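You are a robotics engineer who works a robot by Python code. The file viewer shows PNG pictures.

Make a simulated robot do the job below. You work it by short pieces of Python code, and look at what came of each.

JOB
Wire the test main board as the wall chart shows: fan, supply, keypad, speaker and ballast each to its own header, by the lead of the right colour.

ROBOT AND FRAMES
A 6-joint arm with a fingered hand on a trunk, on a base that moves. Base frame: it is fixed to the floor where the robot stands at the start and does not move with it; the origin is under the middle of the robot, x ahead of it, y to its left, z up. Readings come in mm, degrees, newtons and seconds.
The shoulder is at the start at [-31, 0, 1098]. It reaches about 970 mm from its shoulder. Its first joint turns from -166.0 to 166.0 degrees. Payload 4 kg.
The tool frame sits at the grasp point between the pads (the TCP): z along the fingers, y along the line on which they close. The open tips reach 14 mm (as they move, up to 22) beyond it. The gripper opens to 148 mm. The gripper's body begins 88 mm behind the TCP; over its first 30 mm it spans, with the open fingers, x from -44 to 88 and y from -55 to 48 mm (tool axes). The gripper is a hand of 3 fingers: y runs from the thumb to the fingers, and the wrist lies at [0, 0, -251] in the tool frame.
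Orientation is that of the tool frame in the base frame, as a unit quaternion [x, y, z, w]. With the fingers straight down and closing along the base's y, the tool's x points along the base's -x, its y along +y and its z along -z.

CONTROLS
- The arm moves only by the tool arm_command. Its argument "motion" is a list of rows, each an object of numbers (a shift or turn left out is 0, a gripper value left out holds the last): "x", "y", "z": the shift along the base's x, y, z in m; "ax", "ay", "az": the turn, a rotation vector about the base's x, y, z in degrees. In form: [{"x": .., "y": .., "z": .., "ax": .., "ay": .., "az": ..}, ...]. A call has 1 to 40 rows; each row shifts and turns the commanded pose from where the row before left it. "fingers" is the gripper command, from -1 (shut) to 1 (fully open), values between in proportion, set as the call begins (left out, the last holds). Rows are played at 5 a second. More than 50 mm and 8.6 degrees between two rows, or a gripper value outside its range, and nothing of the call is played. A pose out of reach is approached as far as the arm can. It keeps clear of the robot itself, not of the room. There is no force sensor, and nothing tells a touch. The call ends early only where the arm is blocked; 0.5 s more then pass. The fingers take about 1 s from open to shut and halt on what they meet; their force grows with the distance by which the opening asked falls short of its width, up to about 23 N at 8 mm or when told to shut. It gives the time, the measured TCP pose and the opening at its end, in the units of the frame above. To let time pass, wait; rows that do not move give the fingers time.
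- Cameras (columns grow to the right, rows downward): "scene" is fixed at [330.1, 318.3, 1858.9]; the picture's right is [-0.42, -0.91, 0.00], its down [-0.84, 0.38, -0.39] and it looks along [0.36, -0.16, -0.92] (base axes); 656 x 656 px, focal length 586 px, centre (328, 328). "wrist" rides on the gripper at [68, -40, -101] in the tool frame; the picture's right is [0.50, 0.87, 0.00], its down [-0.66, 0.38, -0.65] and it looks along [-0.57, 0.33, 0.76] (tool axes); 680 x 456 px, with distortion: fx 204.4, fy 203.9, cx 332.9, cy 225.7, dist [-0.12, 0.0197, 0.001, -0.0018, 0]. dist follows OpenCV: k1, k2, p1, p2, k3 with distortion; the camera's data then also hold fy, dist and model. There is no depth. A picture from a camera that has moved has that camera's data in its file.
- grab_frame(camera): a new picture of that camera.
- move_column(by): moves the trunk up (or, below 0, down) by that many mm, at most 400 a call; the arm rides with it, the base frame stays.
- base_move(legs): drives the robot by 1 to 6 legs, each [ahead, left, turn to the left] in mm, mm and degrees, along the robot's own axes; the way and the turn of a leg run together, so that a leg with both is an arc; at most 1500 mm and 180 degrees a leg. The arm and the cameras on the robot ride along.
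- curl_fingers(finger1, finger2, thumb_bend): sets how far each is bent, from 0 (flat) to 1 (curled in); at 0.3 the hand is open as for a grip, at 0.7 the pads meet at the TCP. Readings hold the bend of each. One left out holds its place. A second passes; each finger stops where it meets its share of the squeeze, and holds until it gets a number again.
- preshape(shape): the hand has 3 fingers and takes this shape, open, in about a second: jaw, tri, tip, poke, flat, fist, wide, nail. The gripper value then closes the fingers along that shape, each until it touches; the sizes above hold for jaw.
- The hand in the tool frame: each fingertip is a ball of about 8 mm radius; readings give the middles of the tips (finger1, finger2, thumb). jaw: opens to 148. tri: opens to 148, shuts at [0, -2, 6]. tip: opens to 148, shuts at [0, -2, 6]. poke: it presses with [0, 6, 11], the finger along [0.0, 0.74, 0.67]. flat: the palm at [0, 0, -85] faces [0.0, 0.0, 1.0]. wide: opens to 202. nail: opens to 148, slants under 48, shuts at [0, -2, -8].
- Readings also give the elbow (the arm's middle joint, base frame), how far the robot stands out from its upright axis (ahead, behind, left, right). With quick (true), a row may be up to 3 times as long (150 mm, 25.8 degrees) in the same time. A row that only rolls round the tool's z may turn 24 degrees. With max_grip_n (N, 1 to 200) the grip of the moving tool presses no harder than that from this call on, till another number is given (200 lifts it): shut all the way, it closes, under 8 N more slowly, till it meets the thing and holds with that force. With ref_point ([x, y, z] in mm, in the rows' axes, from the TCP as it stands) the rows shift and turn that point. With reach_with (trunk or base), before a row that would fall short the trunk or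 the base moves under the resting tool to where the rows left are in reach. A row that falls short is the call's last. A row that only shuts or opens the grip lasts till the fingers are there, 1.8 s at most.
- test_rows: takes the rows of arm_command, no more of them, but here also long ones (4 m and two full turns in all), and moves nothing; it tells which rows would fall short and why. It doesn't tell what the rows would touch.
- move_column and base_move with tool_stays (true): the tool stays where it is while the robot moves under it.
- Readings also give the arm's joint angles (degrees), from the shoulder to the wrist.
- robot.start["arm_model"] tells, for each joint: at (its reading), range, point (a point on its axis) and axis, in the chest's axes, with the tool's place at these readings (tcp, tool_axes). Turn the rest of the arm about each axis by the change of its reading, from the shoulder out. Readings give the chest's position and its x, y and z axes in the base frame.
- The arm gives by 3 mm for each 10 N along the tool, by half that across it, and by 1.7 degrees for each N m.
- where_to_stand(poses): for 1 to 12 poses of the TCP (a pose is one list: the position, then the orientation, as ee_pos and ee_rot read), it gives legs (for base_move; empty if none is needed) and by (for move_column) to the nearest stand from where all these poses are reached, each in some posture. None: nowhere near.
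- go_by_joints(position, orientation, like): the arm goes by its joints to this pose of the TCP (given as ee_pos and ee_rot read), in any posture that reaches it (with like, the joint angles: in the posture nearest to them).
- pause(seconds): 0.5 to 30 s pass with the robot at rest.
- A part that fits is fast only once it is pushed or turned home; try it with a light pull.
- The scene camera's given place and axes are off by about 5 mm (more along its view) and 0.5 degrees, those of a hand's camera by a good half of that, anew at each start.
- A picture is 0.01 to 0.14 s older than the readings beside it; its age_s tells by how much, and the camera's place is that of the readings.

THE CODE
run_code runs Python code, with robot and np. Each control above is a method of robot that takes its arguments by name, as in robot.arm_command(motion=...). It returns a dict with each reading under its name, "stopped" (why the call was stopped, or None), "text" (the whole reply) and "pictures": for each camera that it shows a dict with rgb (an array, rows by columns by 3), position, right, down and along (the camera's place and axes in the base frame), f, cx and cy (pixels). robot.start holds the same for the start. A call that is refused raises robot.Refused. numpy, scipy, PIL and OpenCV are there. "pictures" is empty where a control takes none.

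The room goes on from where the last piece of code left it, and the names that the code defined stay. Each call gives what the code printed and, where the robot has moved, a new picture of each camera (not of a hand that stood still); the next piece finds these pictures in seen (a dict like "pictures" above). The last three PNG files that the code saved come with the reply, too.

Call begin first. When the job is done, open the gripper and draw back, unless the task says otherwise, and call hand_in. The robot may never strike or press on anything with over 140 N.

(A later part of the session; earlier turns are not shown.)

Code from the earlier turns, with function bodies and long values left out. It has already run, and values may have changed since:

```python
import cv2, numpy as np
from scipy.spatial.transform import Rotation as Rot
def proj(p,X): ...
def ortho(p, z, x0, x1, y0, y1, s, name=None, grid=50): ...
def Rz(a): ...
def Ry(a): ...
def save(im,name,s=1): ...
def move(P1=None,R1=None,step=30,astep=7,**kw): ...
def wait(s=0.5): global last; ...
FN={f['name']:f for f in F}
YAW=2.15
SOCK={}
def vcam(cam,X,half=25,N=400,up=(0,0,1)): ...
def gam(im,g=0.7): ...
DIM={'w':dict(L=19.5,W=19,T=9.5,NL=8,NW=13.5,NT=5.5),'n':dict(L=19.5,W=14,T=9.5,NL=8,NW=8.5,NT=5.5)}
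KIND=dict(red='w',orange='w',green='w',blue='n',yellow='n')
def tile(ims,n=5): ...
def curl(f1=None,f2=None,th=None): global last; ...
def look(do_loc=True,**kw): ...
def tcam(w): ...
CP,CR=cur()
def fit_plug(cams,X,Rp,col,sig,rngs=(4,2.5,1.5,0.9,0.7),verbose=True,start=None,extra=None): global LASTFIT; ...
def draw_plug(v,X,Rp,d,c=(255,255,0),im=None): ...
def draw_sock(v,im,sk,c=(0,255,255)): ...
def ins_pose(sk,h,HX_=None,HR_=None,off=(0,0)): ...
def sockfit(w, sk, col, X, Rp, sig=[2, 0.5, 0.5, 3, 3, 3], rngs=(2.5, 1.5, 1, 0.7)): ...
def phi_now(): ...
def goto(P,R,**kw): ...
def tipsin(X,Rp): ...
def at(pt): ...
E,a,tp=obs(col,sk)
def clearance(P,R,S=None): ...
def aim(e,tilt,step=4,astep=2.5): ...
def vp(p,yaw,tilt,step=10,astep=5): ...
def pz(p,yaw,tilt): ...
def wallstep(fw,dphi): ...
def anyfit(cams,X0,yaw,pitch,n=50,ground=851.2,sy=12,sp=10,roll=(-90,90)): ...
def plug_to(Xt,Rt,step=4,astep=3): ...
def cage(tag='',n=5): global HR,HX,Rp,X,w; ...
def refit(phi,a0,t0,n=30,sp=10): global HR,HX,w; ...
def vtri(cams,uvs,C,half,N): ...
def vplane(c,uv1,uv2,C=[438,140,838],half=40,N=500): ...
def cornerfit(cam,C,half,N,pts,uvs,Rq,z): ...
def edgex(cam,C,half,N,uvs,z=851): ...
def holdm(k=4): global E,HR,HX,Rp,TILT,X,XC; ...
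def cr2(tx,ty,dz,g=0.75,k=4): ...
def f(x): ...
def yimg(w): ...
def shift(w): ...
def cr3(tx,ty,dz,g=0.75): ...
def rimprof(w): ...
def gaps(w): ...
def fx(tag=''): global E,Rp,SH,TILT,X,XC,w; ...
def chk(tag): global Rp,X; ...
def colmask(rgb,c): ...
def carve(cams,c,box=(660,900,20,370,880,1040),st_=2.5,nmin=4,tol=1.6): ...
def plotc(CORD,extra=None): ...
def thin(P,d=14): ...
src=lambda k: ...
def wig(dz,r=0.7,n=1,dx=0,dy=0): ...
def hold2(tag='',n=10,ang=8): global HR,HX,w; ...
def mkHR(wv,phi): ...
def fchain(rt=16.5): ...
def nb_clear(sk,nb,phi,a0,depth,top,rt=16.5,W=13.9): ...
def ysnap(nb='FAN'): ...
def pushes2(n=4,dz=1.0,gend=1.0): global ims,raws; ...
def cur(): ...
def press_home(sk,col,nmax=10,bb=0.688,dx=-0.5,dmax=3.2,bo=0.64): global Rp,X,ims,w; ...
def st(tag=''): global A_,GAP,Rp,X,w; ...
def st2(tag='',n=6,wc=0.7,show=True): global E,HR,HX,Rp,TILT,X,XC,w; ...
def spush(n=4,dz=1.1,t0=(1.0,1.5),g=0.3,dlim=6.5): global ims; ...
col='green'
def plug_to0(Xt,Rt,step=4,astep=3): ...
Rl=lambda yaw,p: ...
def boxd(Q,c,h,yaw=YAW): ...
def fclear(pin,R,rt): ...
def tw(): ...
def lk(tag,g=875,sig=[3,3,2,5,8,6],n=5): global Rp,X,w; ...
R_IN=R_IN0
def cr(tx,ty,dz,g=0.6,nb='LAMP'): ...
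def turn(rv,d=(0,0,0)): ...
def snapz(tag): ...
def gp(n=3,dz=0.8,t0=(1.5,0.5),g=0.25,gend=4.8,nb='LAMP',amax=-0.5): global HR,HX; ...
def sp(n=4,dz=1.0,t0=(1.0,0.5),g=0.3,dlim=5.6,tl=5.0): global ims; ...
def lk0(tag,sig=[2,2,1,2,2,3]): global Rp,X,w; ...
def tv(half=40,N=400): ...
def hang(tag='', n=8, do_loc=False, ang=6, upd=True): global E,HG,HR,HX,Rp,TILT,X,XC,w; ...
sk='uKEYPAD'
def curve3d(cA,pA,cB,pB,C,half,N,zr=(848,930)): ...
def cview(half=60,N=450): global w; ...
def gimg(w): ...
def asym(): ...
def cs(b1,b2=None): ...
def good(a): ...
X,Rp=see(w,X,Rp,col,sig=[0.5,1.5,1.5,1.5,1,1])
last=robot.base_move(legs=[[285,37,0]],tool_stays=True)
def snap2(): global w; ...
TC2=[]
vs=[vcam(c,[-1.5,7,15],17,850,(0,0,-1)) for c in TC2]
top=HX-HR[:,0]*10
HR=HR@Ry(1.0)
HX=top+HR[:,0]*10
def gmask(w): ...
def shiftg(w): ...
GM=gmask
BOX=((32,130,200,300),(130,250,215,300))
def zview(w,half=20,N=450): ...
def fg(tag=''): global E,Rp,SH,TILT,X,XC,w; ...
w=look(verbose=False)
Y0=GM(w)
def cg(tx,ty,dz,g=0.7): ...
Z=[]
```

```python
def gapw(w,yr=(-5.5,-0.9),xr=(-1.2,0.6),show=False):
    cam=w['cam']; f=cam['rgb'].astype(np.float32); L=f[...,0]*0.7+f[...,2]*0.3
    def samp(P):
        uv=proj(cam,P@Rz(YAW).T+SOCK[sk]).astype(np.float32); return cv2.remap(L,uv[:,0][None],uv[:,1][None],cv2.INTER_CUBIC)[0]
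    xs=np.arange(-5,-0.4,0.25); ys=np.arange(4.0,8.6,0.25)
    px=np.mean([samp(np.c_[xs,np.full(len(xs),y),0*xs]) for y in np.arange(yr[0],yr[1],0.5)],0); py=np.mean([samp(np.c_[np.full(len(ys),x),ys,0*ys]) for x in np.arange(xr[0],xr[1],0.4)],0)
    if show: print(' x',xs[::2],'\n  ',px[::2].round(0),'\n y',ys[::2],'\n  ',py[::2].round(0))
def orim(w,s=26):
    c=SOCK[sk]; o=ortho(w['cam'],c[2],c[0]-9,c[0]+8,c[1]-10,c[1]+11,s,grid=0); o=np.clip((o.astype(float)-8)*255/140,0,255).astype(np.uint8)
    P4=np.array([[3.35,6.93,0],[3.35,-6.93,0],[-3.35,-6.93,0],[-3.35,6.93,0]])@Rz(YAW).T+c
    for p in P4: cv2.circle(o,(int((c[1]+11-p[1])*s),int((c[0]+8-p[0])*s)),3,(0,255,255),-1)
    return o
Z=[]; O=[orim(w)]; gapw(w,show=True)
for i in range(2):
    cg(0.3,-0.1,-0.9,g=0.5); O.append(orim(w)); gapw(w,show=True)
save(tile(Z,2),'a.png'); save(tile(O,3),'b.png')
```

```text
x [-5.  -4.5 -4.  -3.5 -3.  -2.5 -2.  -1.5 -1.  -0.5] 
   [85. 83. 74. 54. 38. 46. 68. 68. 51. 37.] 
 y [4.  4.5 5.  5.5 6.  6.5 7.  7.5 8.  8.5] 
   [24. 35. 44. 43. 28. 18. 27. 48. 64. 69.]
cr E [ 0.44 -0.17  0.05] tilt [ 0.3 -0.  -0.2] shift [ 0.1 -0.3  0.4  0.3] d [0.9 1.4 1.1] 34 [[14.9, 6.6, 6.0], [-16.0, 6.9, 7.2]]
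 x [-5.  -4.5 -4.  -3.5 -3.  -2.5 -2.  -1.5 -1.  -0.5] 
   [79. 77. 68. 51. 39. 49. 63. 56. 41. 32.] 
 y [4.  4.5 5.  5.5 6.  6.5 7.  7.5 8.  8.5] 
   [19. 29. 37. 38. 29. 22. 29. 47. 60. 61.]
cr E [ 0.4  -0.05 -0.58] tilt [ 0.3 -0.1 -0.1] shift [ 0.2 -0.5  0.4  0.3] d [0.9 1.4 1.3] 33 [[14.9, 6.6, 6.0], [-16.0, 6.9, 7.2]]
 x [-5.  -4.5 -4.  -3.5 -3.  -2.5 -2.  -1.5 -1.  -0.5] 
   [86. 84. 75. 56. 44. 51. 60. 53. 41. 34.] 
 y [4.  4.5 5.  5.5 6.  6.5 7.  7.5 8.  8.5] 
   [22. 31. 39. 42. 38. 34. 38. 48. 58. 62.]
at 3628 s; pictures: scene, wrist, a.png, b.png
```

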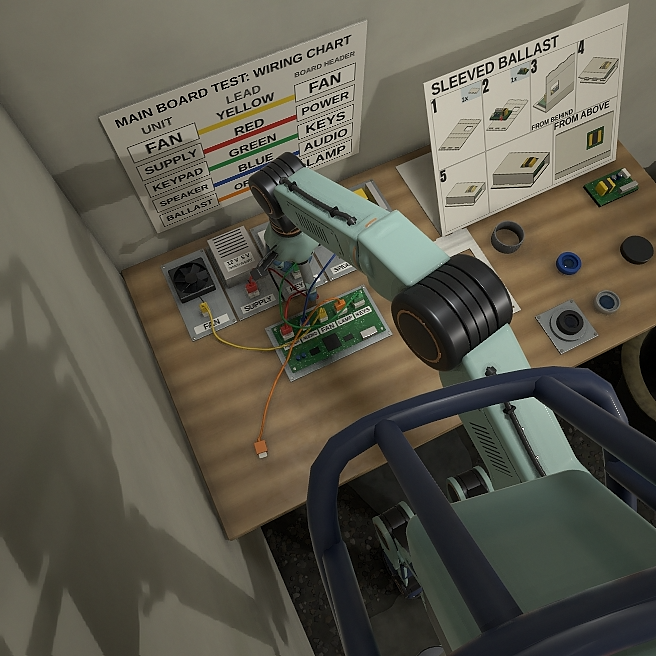

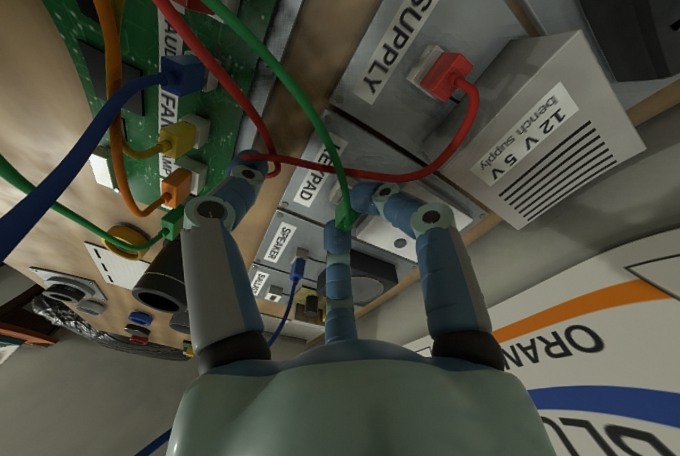

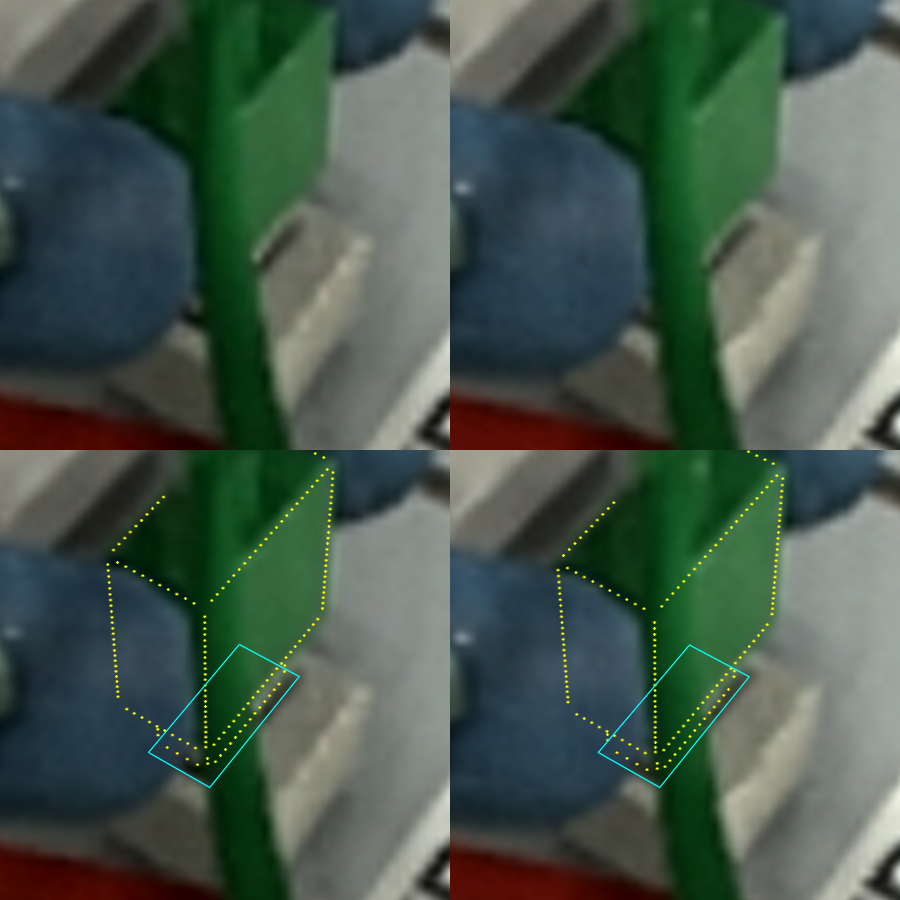

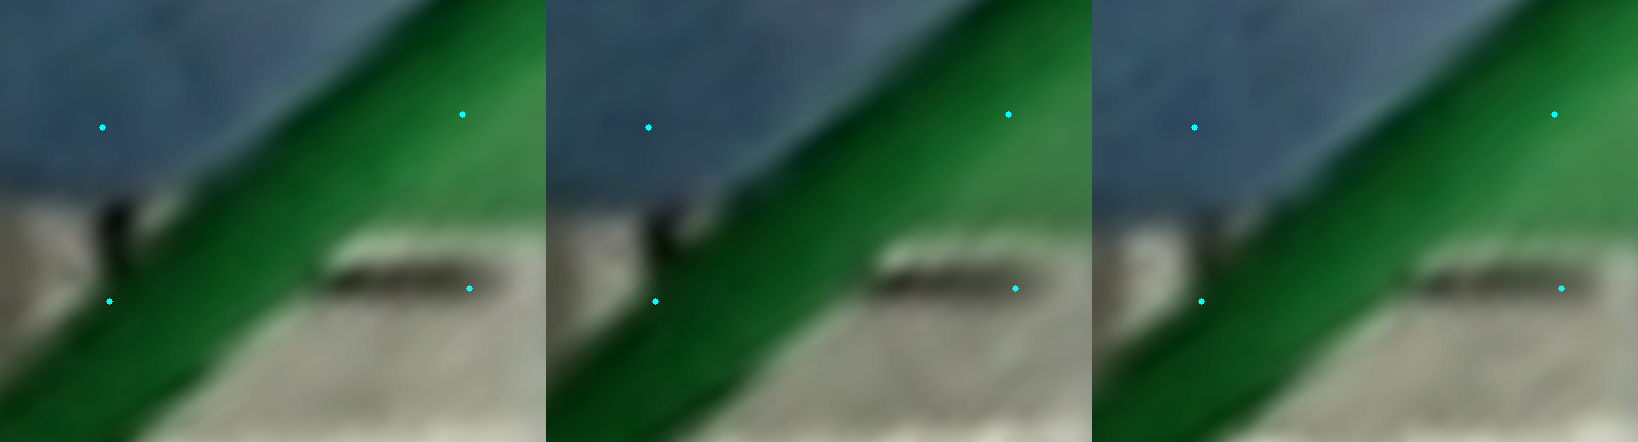

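```python
Z=[]; O=[]
for i in range(4):
    cg(0.5,-0.3,-1.0,g=0.5); O.append(orim(w))
    if np.abs(SH).max()>1.3: break
save(tile(Z,4),'a.png'); save(tile(O,4),'b.png')
```

```text
cr E [ 0.38  0.05 -0.84] tilt [ 0.3 -0.1 -0.1] shift [ 0.2 -0.6  0.5  0. ] d [0.8 1.7 2.1] 33 [[14.9, 6.6, 6.0], [-16.0, 6.9, 7.2]]
cr E [ 0.   -0.31 -1.1 ] tilt [ 0.4 -0.1 -0.1] shift [ 0.3 -0.4  0.3  0. ] d [0.3 1.4 2.8] 32 [[14.9, 6.6, 6.0], [-16.0, 6.9, 7.2]]
cr E [ 0.77 -0.69 -2.19] tilt [ 0.4 -0.2 -0.1] shift [ 0.6 -0.9  0.5  0.3] d [0.8 1.1 2.7] 32 [[14.9, 6.6, 6.0], [-15.6, 6.0, 6.5]]
cr E [ 0.46 -0.86 -3.13] tilt [ 0.4 -0.2 -0.1] shift [ 0.7 -0.8  0.5  0.1] d [0.7 0.7 2.8] 31 [[14.9, 6.6, 6.0], [-15.6, 6.0, 6.5]]
at 3632 s; pictures: scene, wrist, a.png
```

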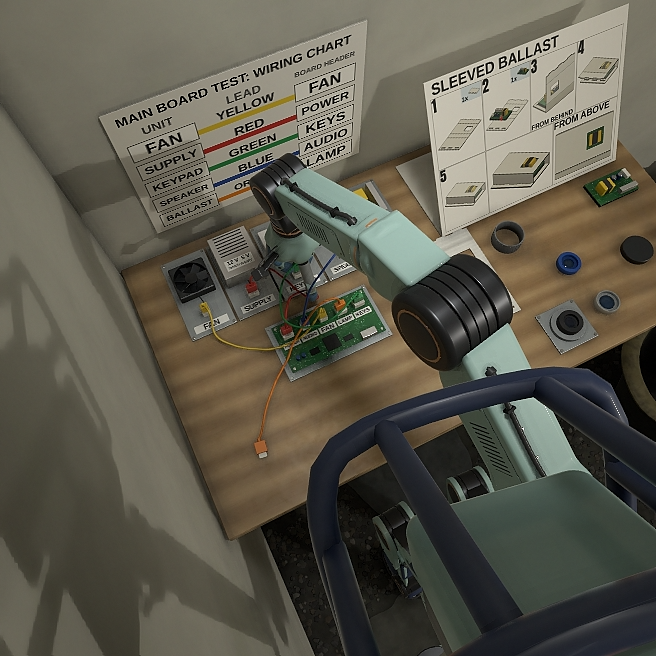

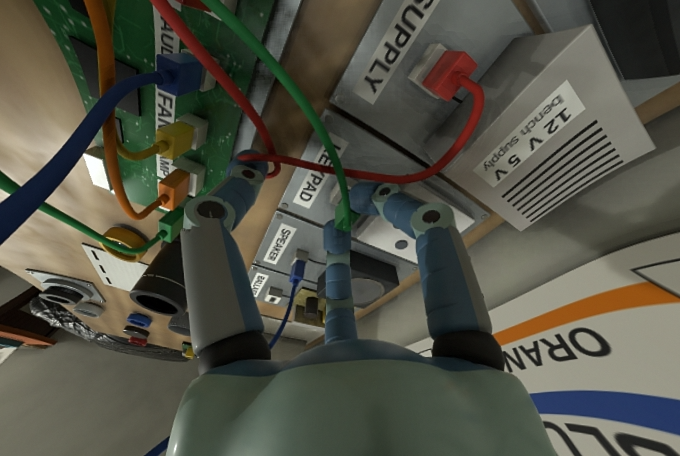

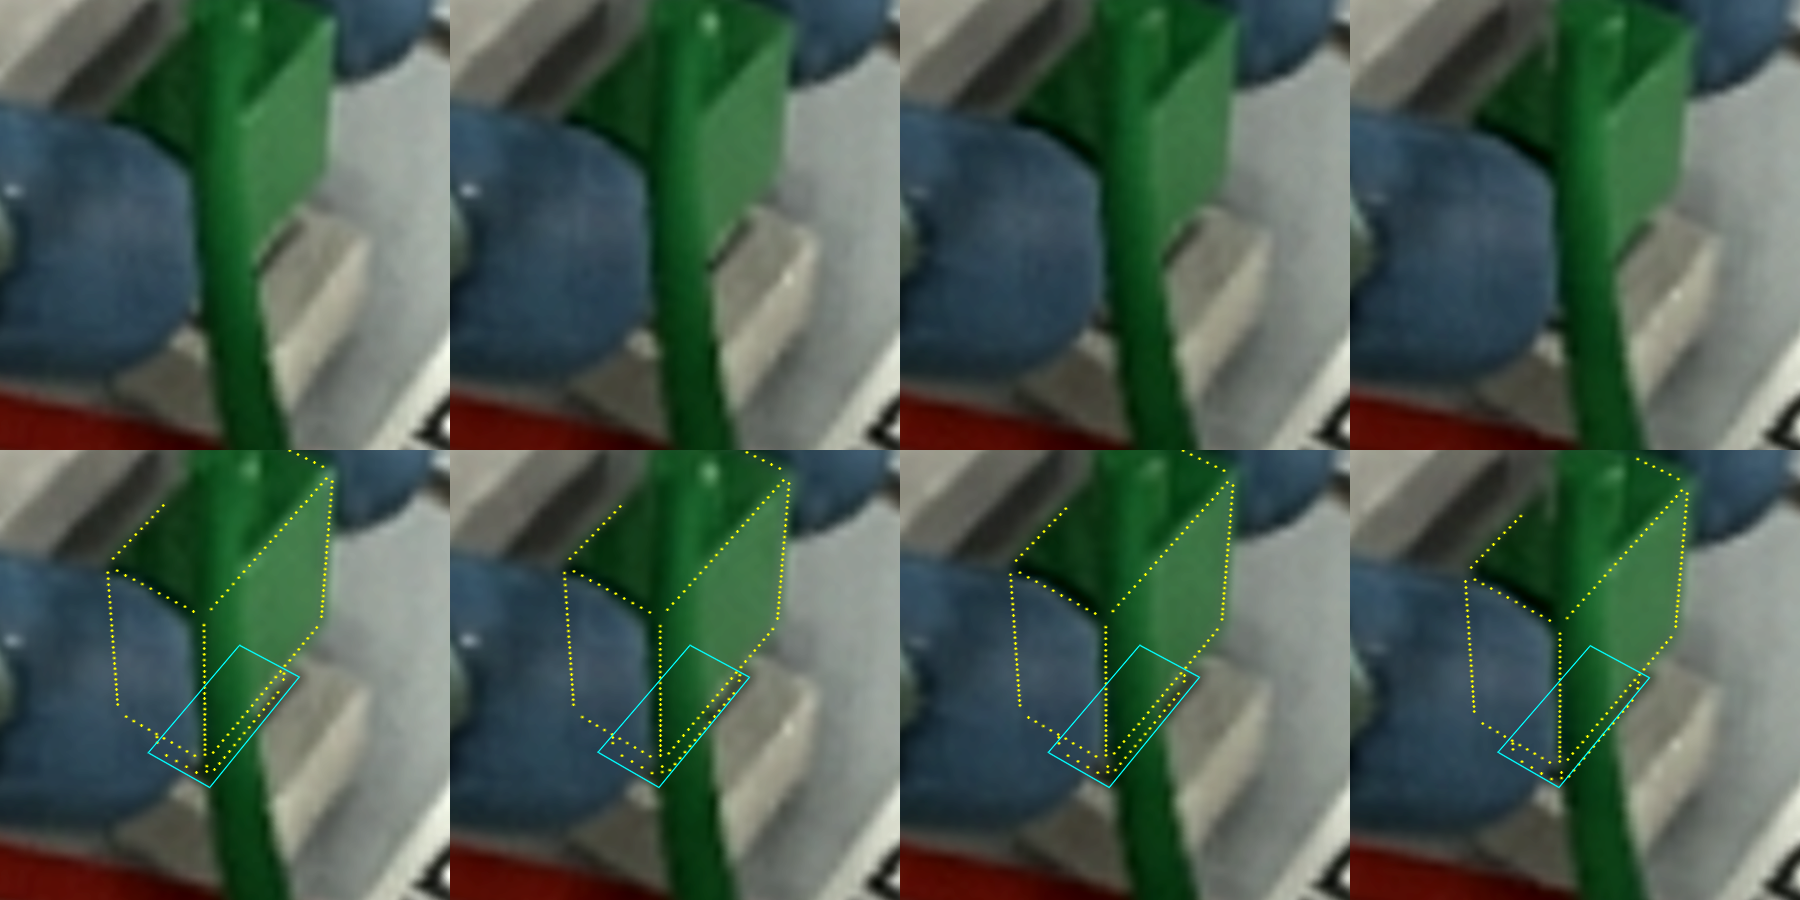

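```python
Z=[]
def gapfit(h0=None):
    X1,R1,gap,a=sockfit(w,sk,col,at(HX) if h0 is None else SOCK[sk]+[0,0,h0],w['TR']@HR,sig=[3,1,1,3,3,3]); print('    gap %.2f'%gap,a.round(1),LASTFIT['inl'],tipsin(X1,R1)); return gap
for i in range(4):
    cg(0.4,-0.4,-1.0,g=0.4); gapfit()
    if np.abs(SH[0]).max()>2.2 or w['d'][2]>6: break
save(tile(Z,4),'a.png')
```

```text
cr E [ 1.16 -0.06 -3.78] tilt [ 0.4 -0.2 -0.1] shift [ 0.8 -1.2  1.  -0.2] d [1.4 1.4 3.1] 31 [[13.4, 6.3, 4.8], [-15.6, 6.0, 6.5]]
    gap 5.80 [1.4 1.3 0.8] 51 [[-3.7, -15.4, -0.7], [-3.9, 13.7, 0.7]]
cr E [ 1.42 -0.01 -4.69] tilt [ 0.4 -0.3 -0.1] shift [ 1.  -1.5  1.3 -0.3] d [1.9 1.6 3.2] 32 [[12.9, 5.9, 4.8], [-15.6, 6.0, 6.5]]
    gap 4.60 [ 2.3  2.5 -0.4] 56 [[-3.7, -15.2, 0.2], [-4.4, 13.3, 0.6]]
cr E [ 0.44 -0.38 -6.61] tilt [ 0.4 -0.2 -0.1] shift [ 1.3 -1.3  0.8 -0.5] d [1.4 1.3 2.3] 30 [[14.1, 4.9, 5.1], [-15.6, 6.0, 6.5]]
    gap 2.61 [3.5 0.3 0.4] 62 [[-3.1, -16.3, 1.0], [-4.8, 13.4, 0.8]]
off by [ 1.5  0.4  4.1  0.3 -0.3  0. ]
cr E [ 0.44 -0.38 -6.62] tilt [ 0.4 -0.2 -0.1] shift [ 1.2 -1.3  0.8 -0.5] d [1.4 1.3 3.3] 29 [[14.1, 4.9, 5.1], [-15.6, 6.0, 6.5]]
    gap 2.65 [3.3 0.3 0.3] 65 [[-3.1, -16.3, 1.0], [-4.7, 13.5, 0.7]]
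at 3635 s; pictures: scene, wrist, a.png
```

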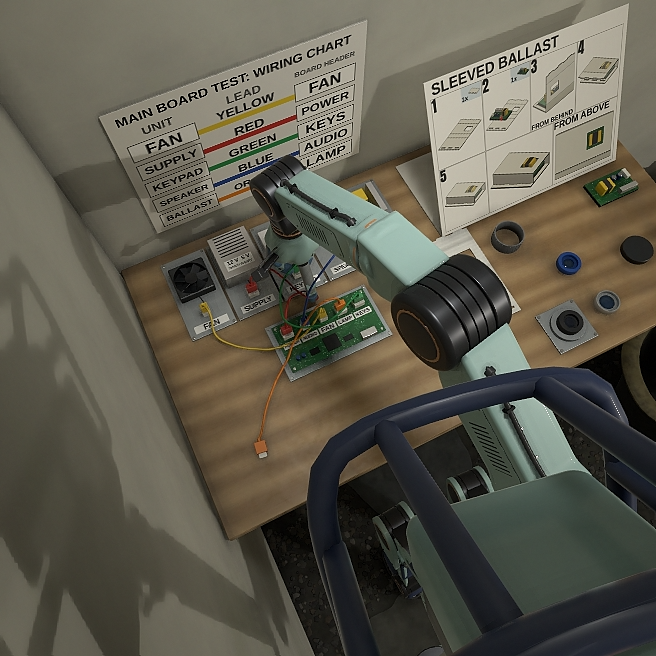

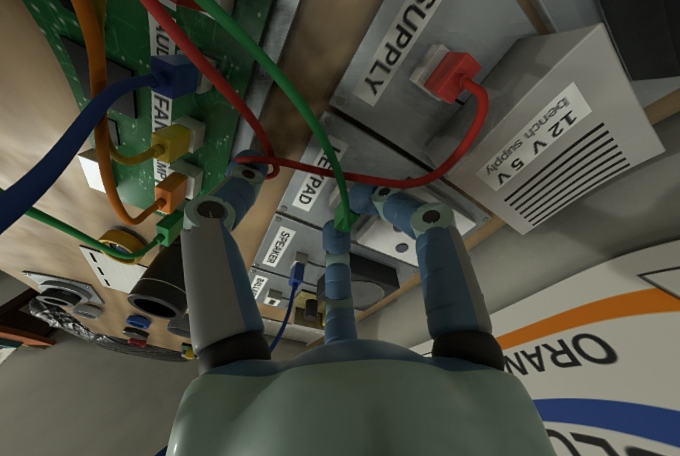

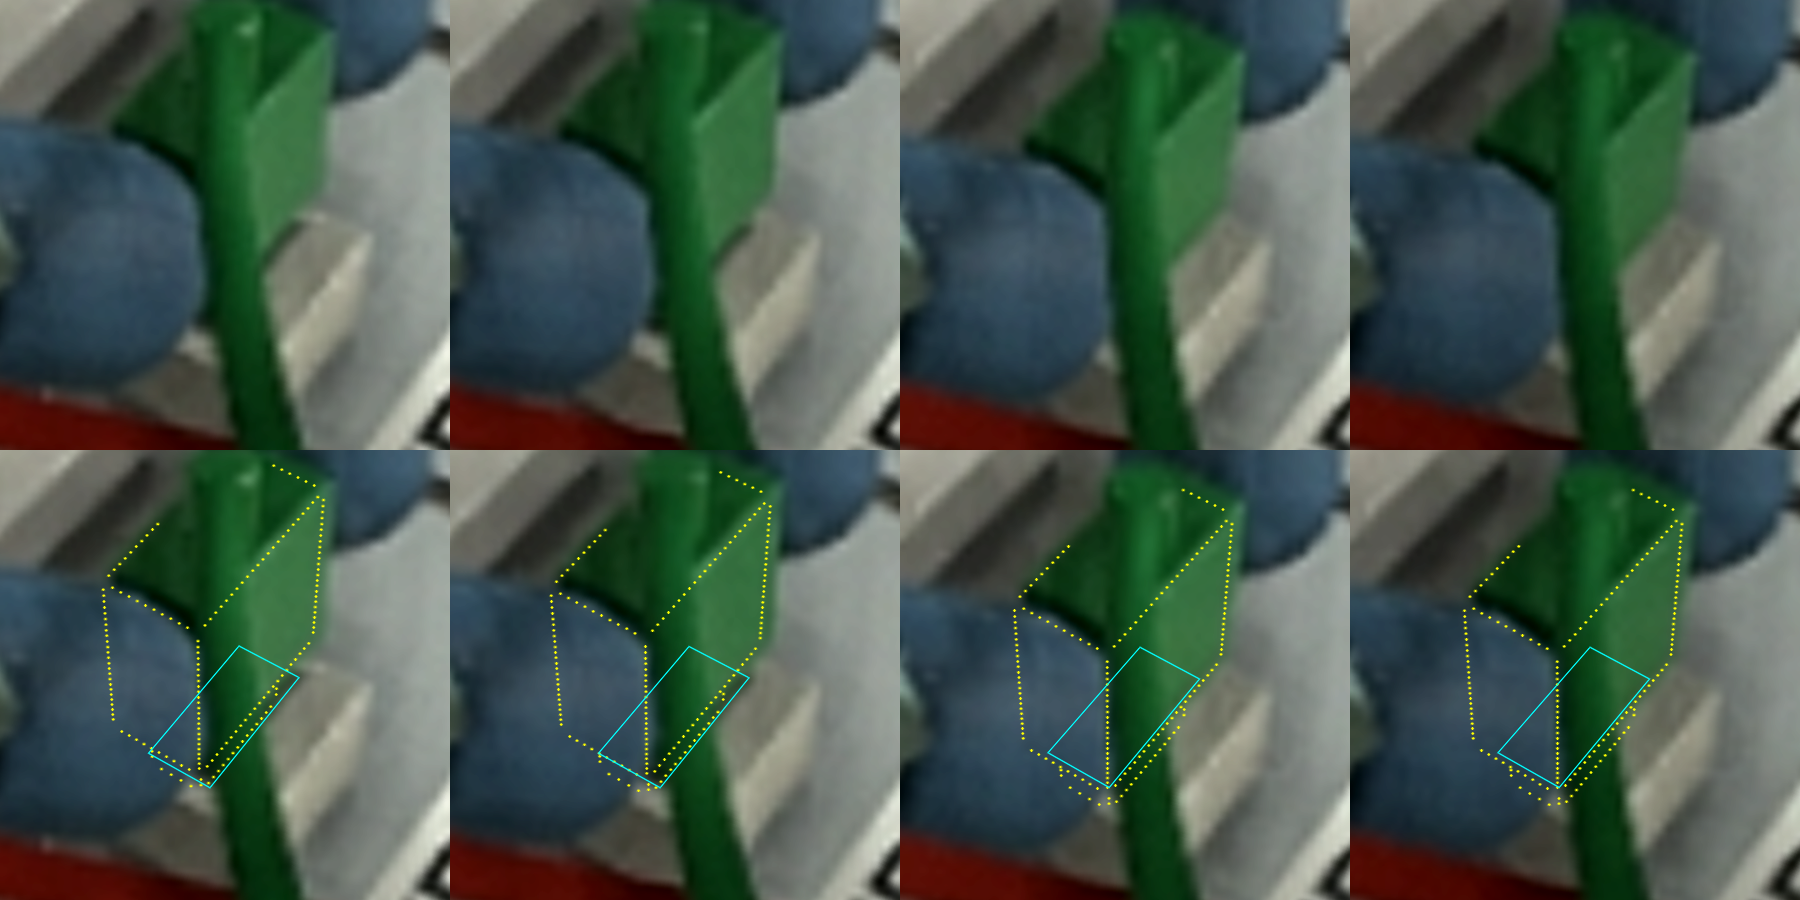

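```python
Z=[]
for i in range(4):
    move(CP+[0,0.35,-1.0]); wait(); fg('p'); g_=gapfit(11.0)
    if np.abs(SH[0]).max()>2.8 or w['d'][2]>6.2 or g_<0.3: break
save(tile(Z,4),'a.png')
```

```text
p E [ 0.55 -0.15 -8.22] tilt [ 0.4 -0.2 -0.1] shift [ 1.4 -1.3  1.  -0.8] d [1.5 1.2 2.7] 30 [[14.1, 4.9, 5.1], [-15.6, 6.0, 6.5]]
    gap 1.29 [2.5 0.2 0. ] 63 [[-3.1, -16.1, 1.0], [-4.3, 13.6, 0.6]]
p E [ 0.35 -0.38 -8.69] tilt [ 0.4 -0.2 -0.1] shift [ 1.3 -1.3  0.8 -0.8] d [1.3 0.6 3.2] 31 [[14.1, 4.9, 5.1], [-15.6, 6.0, 6.5]]
    gap 0.87 [ 3.  -0.2 -0.5] 57 [[-2.9, -16.0, 1.2], [-4.3, 13.7, 0.5]]
off by [ 1.7  0.7  3.7  0.4 -0.2  0. ]
p E [ 0.81  0.38 -9.54] tilt [ 0.3 -0.2 -0.1] shift [ 1.3 -1.9  1.4 -1.1] d [1.7 1.1 3.4] 30 [[14.1, 4.9, 5.1], [-15.6, 6.0, 6.5]]
    gap 0.34 [ 0.7  0.5 -0.4] 64 [[-3.2, -16.2, 1.0], [-3.5, 13.6, 0.3]]
off by [ 1.7  0.4  4.4  0.2 -0.2  0. ]
p E [  0.86   0.43 -10.06] tilt [ 0.4 -0.2 -0.1] shift [ 1.5 -2.2  1.5 -1.4] d [1.7 0.8 3.8] 30 [[11.8, 5.3, 5.2], [-15.6, 6.0, 6.5]]
    gap 0.22 [0.9 0.5 0.6] 66 [[-2.8, -14.0, 0.3], [-3.1, 13.5, 0.5]]
at 3639 s; pictures: scene, wrist, a.png
```

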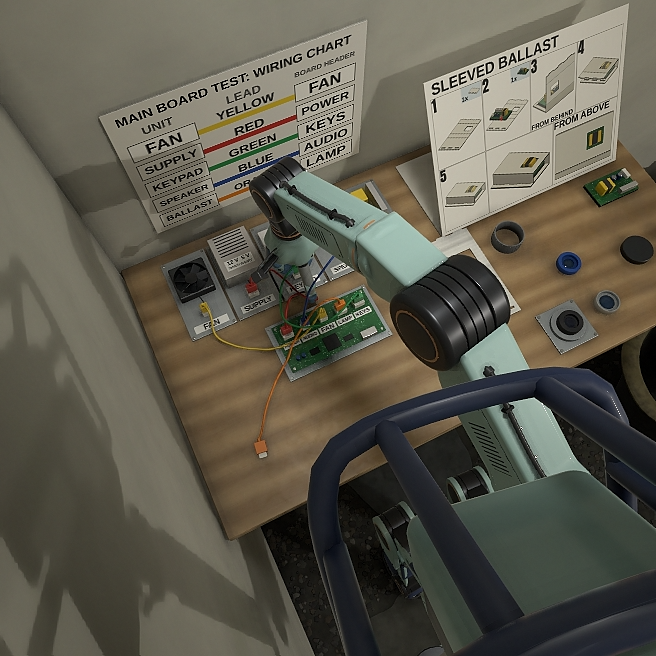

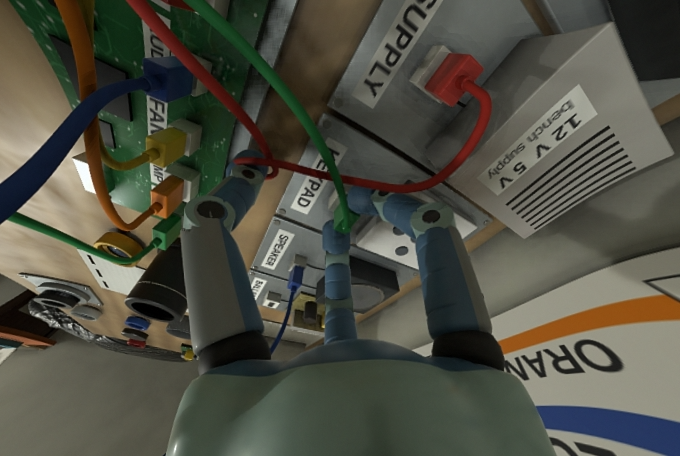

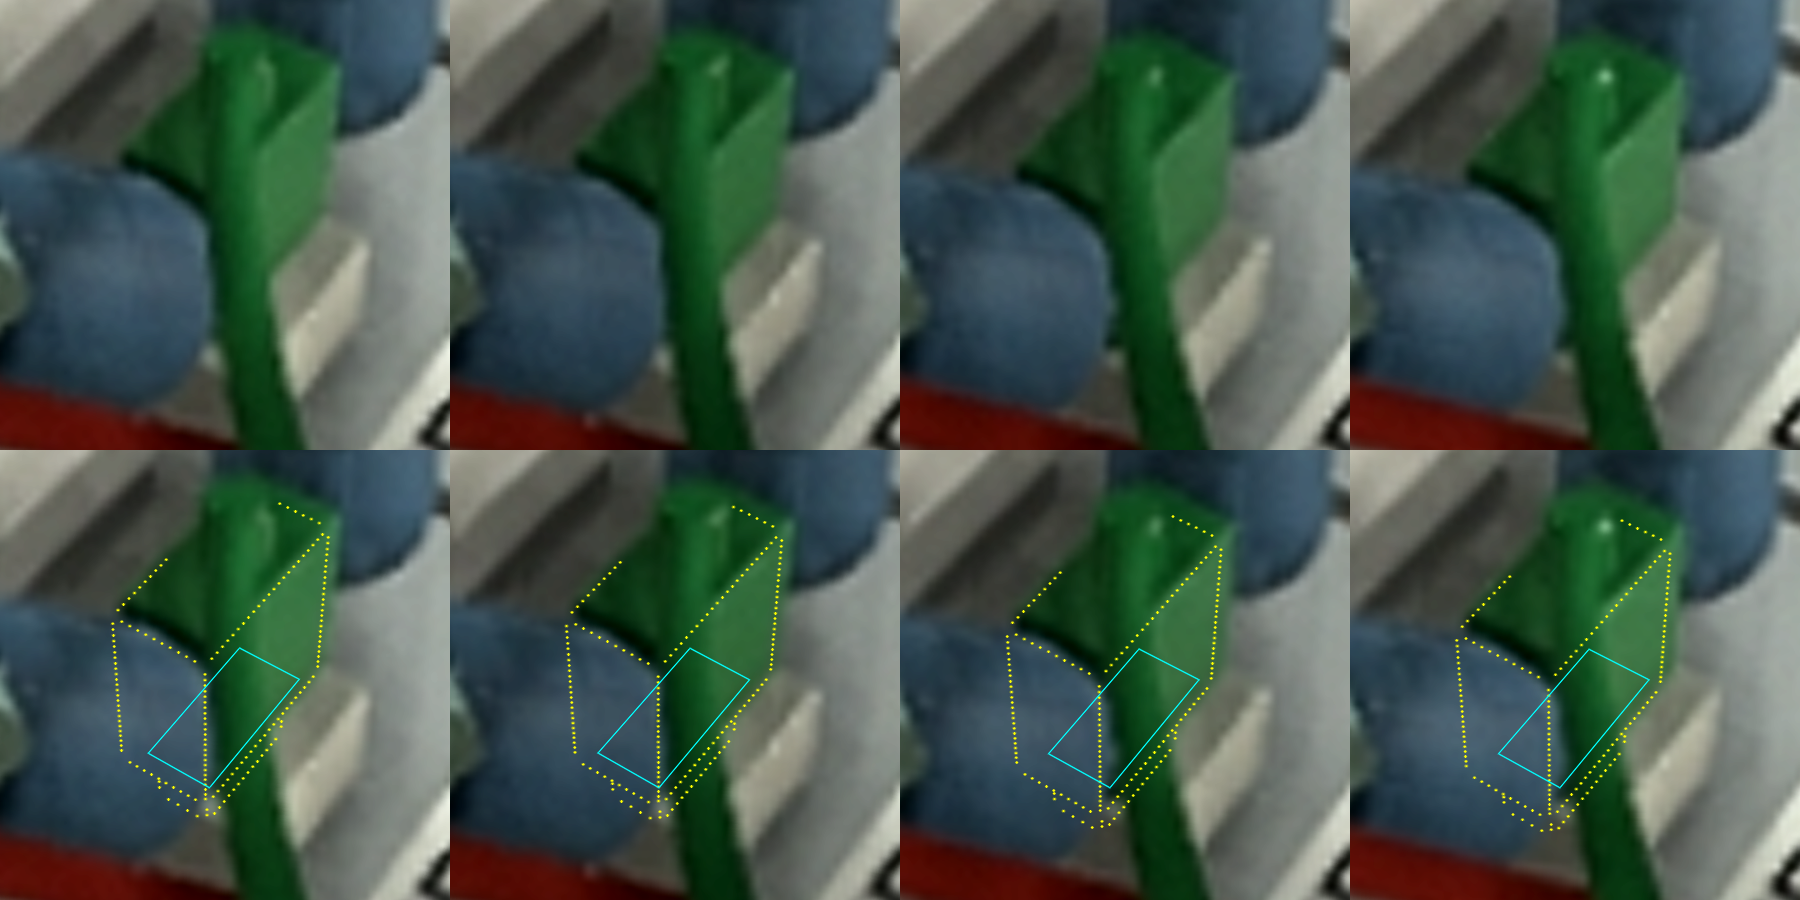

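```python
Z=[]
move(CP+[0,0,-1.3]); wait(); fg('push'); gapfit(10.2)
move(CP+[0,0,5.0],step=1.5); wait(); fg('unload'); gapfit(10.2)
move(CP+[0,0,1.6]); wait(); fg('pull'); gapfit(10.2)
move(CP+[0,0,1.2]); wait(); fg('pull'); gapfit(10.2)
save(tile(Z,4),'a.png')
```

```text
off by [ 0.5  0.6  5.1  0.2 -0.2  0. ]
push E [  0.9    0.44 -10.48] tilt [ 0.3 -0.3 -0.1] shift [ 1.6 -2.5  1.6 -1.7] d [1.8 0.8 4.7] 30 [[11.8, 5.3, 5.2], [-15.6, 6.0, 6.5]]
    gap 0.43 [0.5 0.5 0. ] 69 [[-2.2, -13.9, 0.4], [-2.4, 13.6, 0.3]]
unload E [ 0.08  0.54 -9.31] tilt [ 0.3 -0.1 -0.1] shift [ 0.9 -2.   0.9 -1.3] d [1.  0.9 0.9] 29 [[14.5, 6.1, 5.4], [-15.6, 6.0, 6.5]]
    gap 0.06 [1.5 0.5 0.8] 54 [[-3.2, -16.9, 0.1], [-4.2, 13.2, 1.3]]
pull E [ 0.09  0.43 -8.77] tilt [ 0.3 -0.  -0.1] shift [ 0.9 -1.5  0.8 -0.9] d [ 1.1  0.8 -0.2] 31 [[14.5, 5.8, 6.3], [-15.6, 6.0, 6.5]]
    gap 0.16 [1.9 0.4 0.7] 52 [[-2.6, -16.8, 0.3], [-4.7, 13.2, 1.2]]
pull E [ 0.1   0.43 -8.34] tilt [ 0.4  0.  -0.1] shift [ 0.9 -1.2  0.8 -0.8] d [ 1.1  0.7 -0.9] 30 [[14.5, 5.8, 6.3], [-15.6, 6.0, 6.5]]
    gap 0.20 [1.6 0.5 0.8] 58 [[-3.1, -16.8, 0.3], [-5.0, 13.2, 1.2]]
at 3644 s; pictures: scene, wrist, a.png
```

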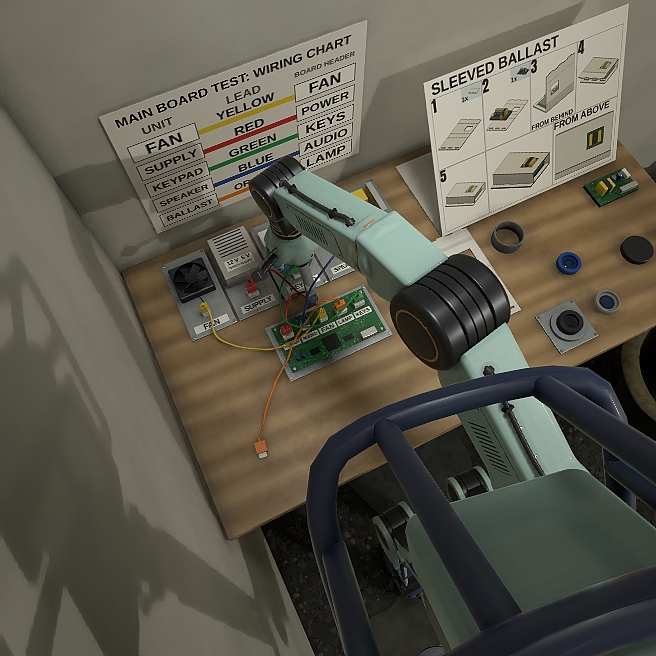

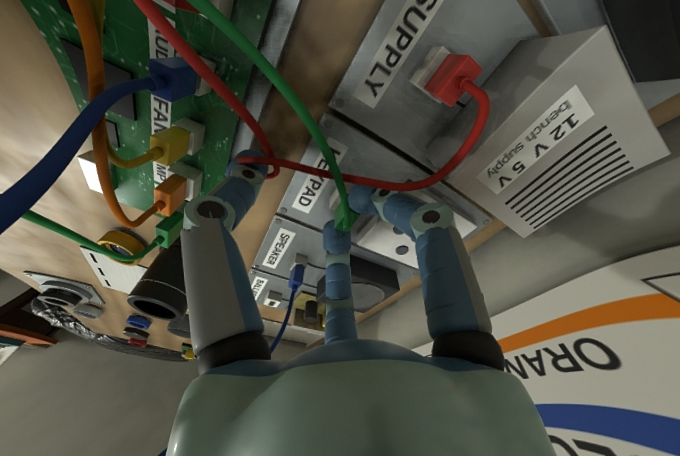

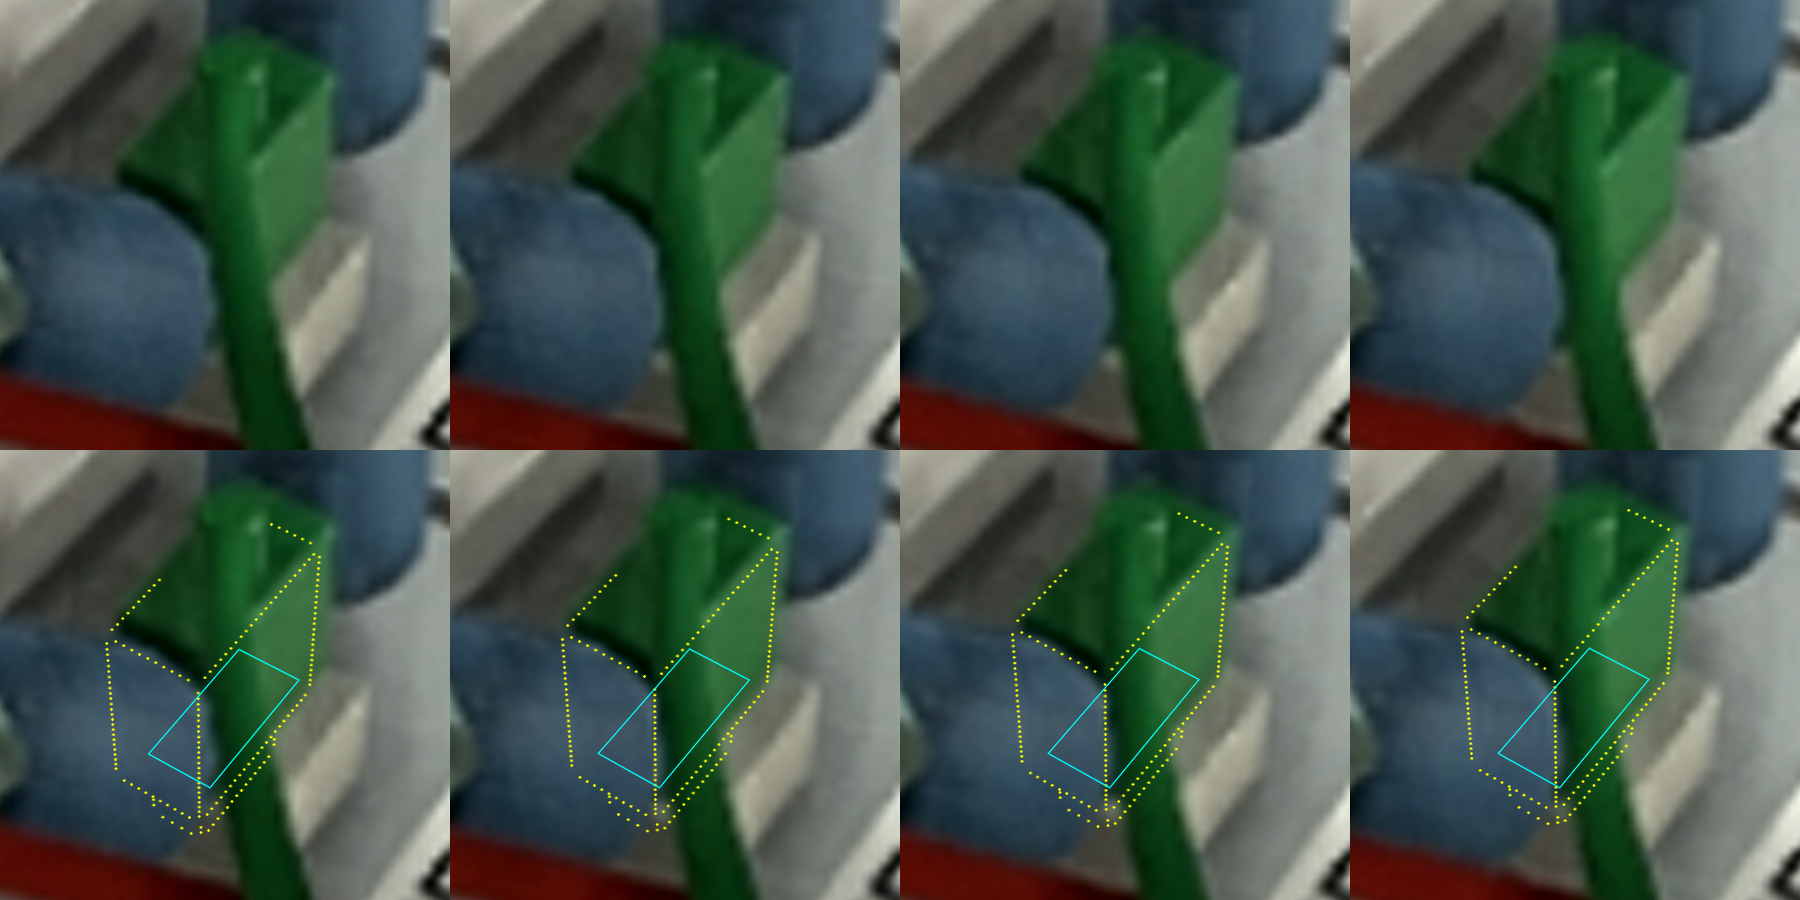

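```python
Z=[]; Wv=[]; Zv=[]
move(CP+[0,0,-1.8]); curl(0.612,0.612); wait(); fg('open'); gapfit(10.2); FN['s'+sk]['off']=True
for dz in (14,16):
    move(CP+[0,0,dz],step=4); wait(); w=look(verbose=False); Wv.append(w['rgb']); Zv.append(gam(vcam(w['cam'],[795,150,895],65,456)['rgb'],0.8)); print(last['fingertips'])
save(np.vstack([np.hstack([a_,b_]) for a_,b_ in zip(Wv,Zv)]),'a.png')
```

```text
open E [ -0.45  -0.3  -10.22] tilt [ 0.3 -0.  -0.1] shift [-0.1 -2.5  0.  -1.5] d [ 0.6 -0.  -1. ] 29 [[21.8, 12.1, 5.9], [-20.9, 12.7, 5.8]]
    gap 0.15 [1.5 0.4 0.7] 81 [[-1.3, -23.0, -5.6], [-4.3, 19.5, -4.7]]
[[21.8, 12.1, 5.9], [-20.9, 12.7, 5.8], [-0.4, -42.2, 6.4]]
[[21.8, 12.1, 5.9], [-20.9, 12.7, 5.8], [-0.4, -42.2, 6.4]]
at 3649 s; pictures: scene, wrist, a.png
```

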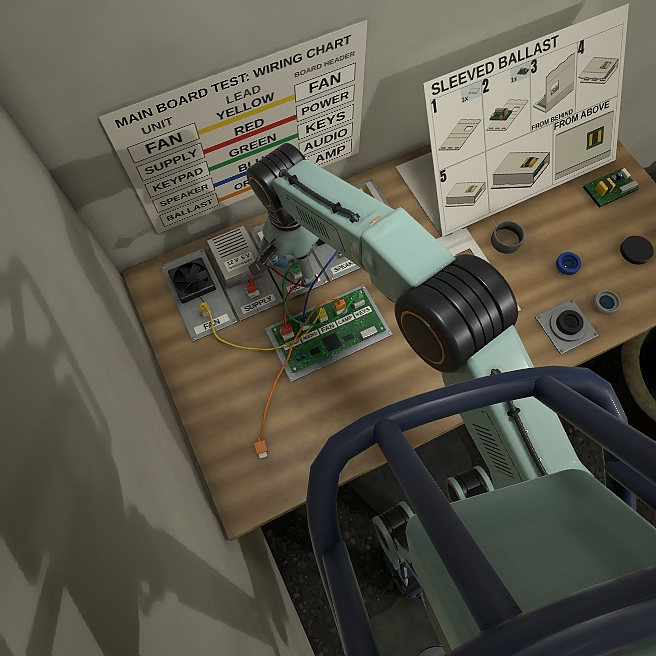

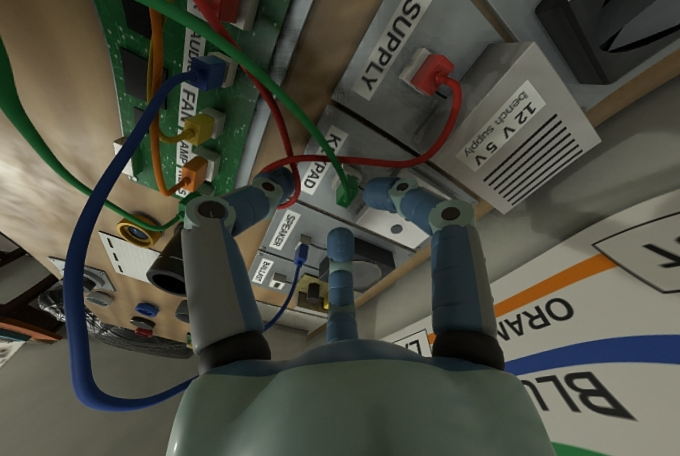

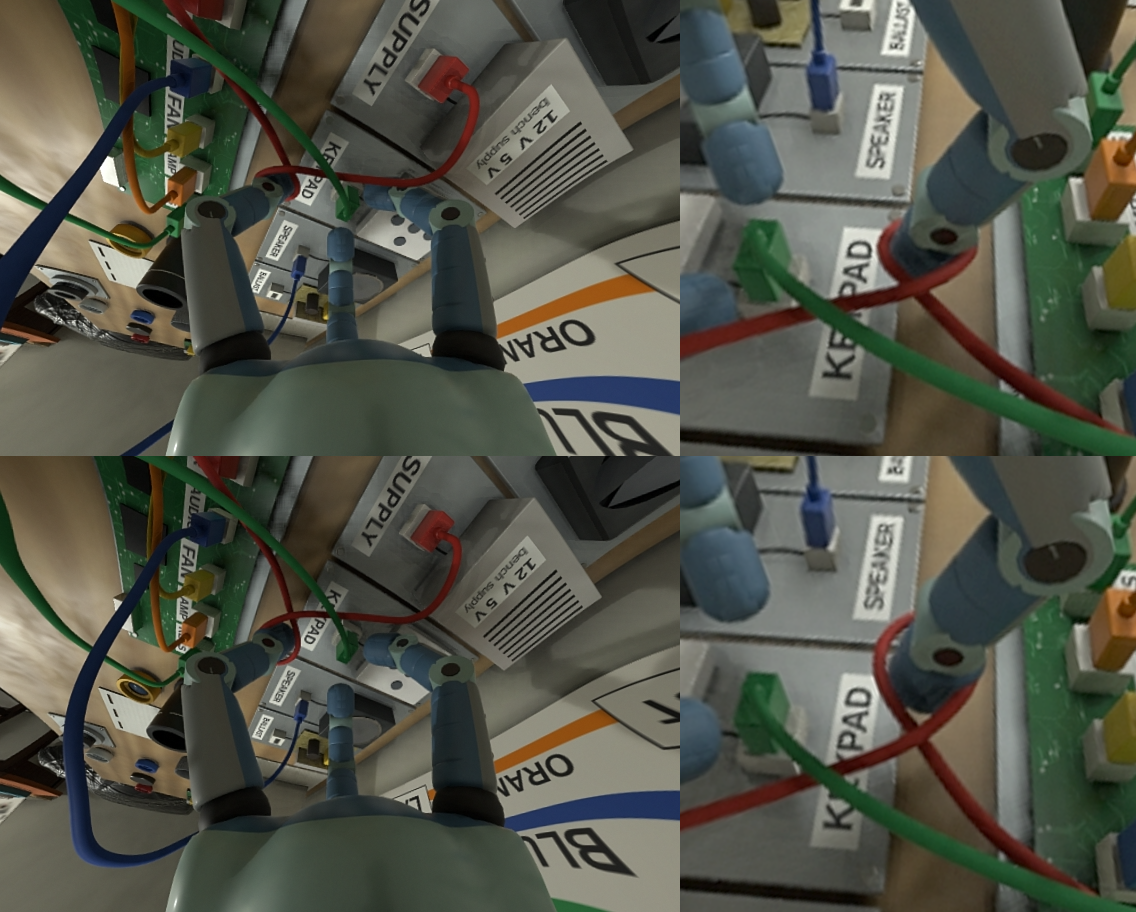

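```python
Wv=[]; Zv=[]
for d_ in ([-5,0,14],[-3,0,22],[8,0,60]):
    move(CP+d_,step=5); wait(); w=look(verbose=False); Wv.append(w['rgb']); Zv.append(gam(vcam(w['cam'],[795,150,895],65,456)['rgb'],0.8)); print(last['fingertips'])
save(np.vstack([np.hstack([a_,b_]) for a_,b_ in zip(Wv,Zv)]),'a.png')
```

```text
[[21.8, 12.1, 5.9], [-20.9, 12.7, 5.8], [-0.4, -42.2, 6.4]]
[[21.8, 12.1, 5.9], [-20.9, 12.7, 5.8], [-0.4, -42.2, 6.4]]
[[21.8, 12.1, 5.9], [-20.9, 12.7, 5.8], [-0.4, -42.2, 6.4]]
at 3656 s; pictures: scene, wrist, a.png
```

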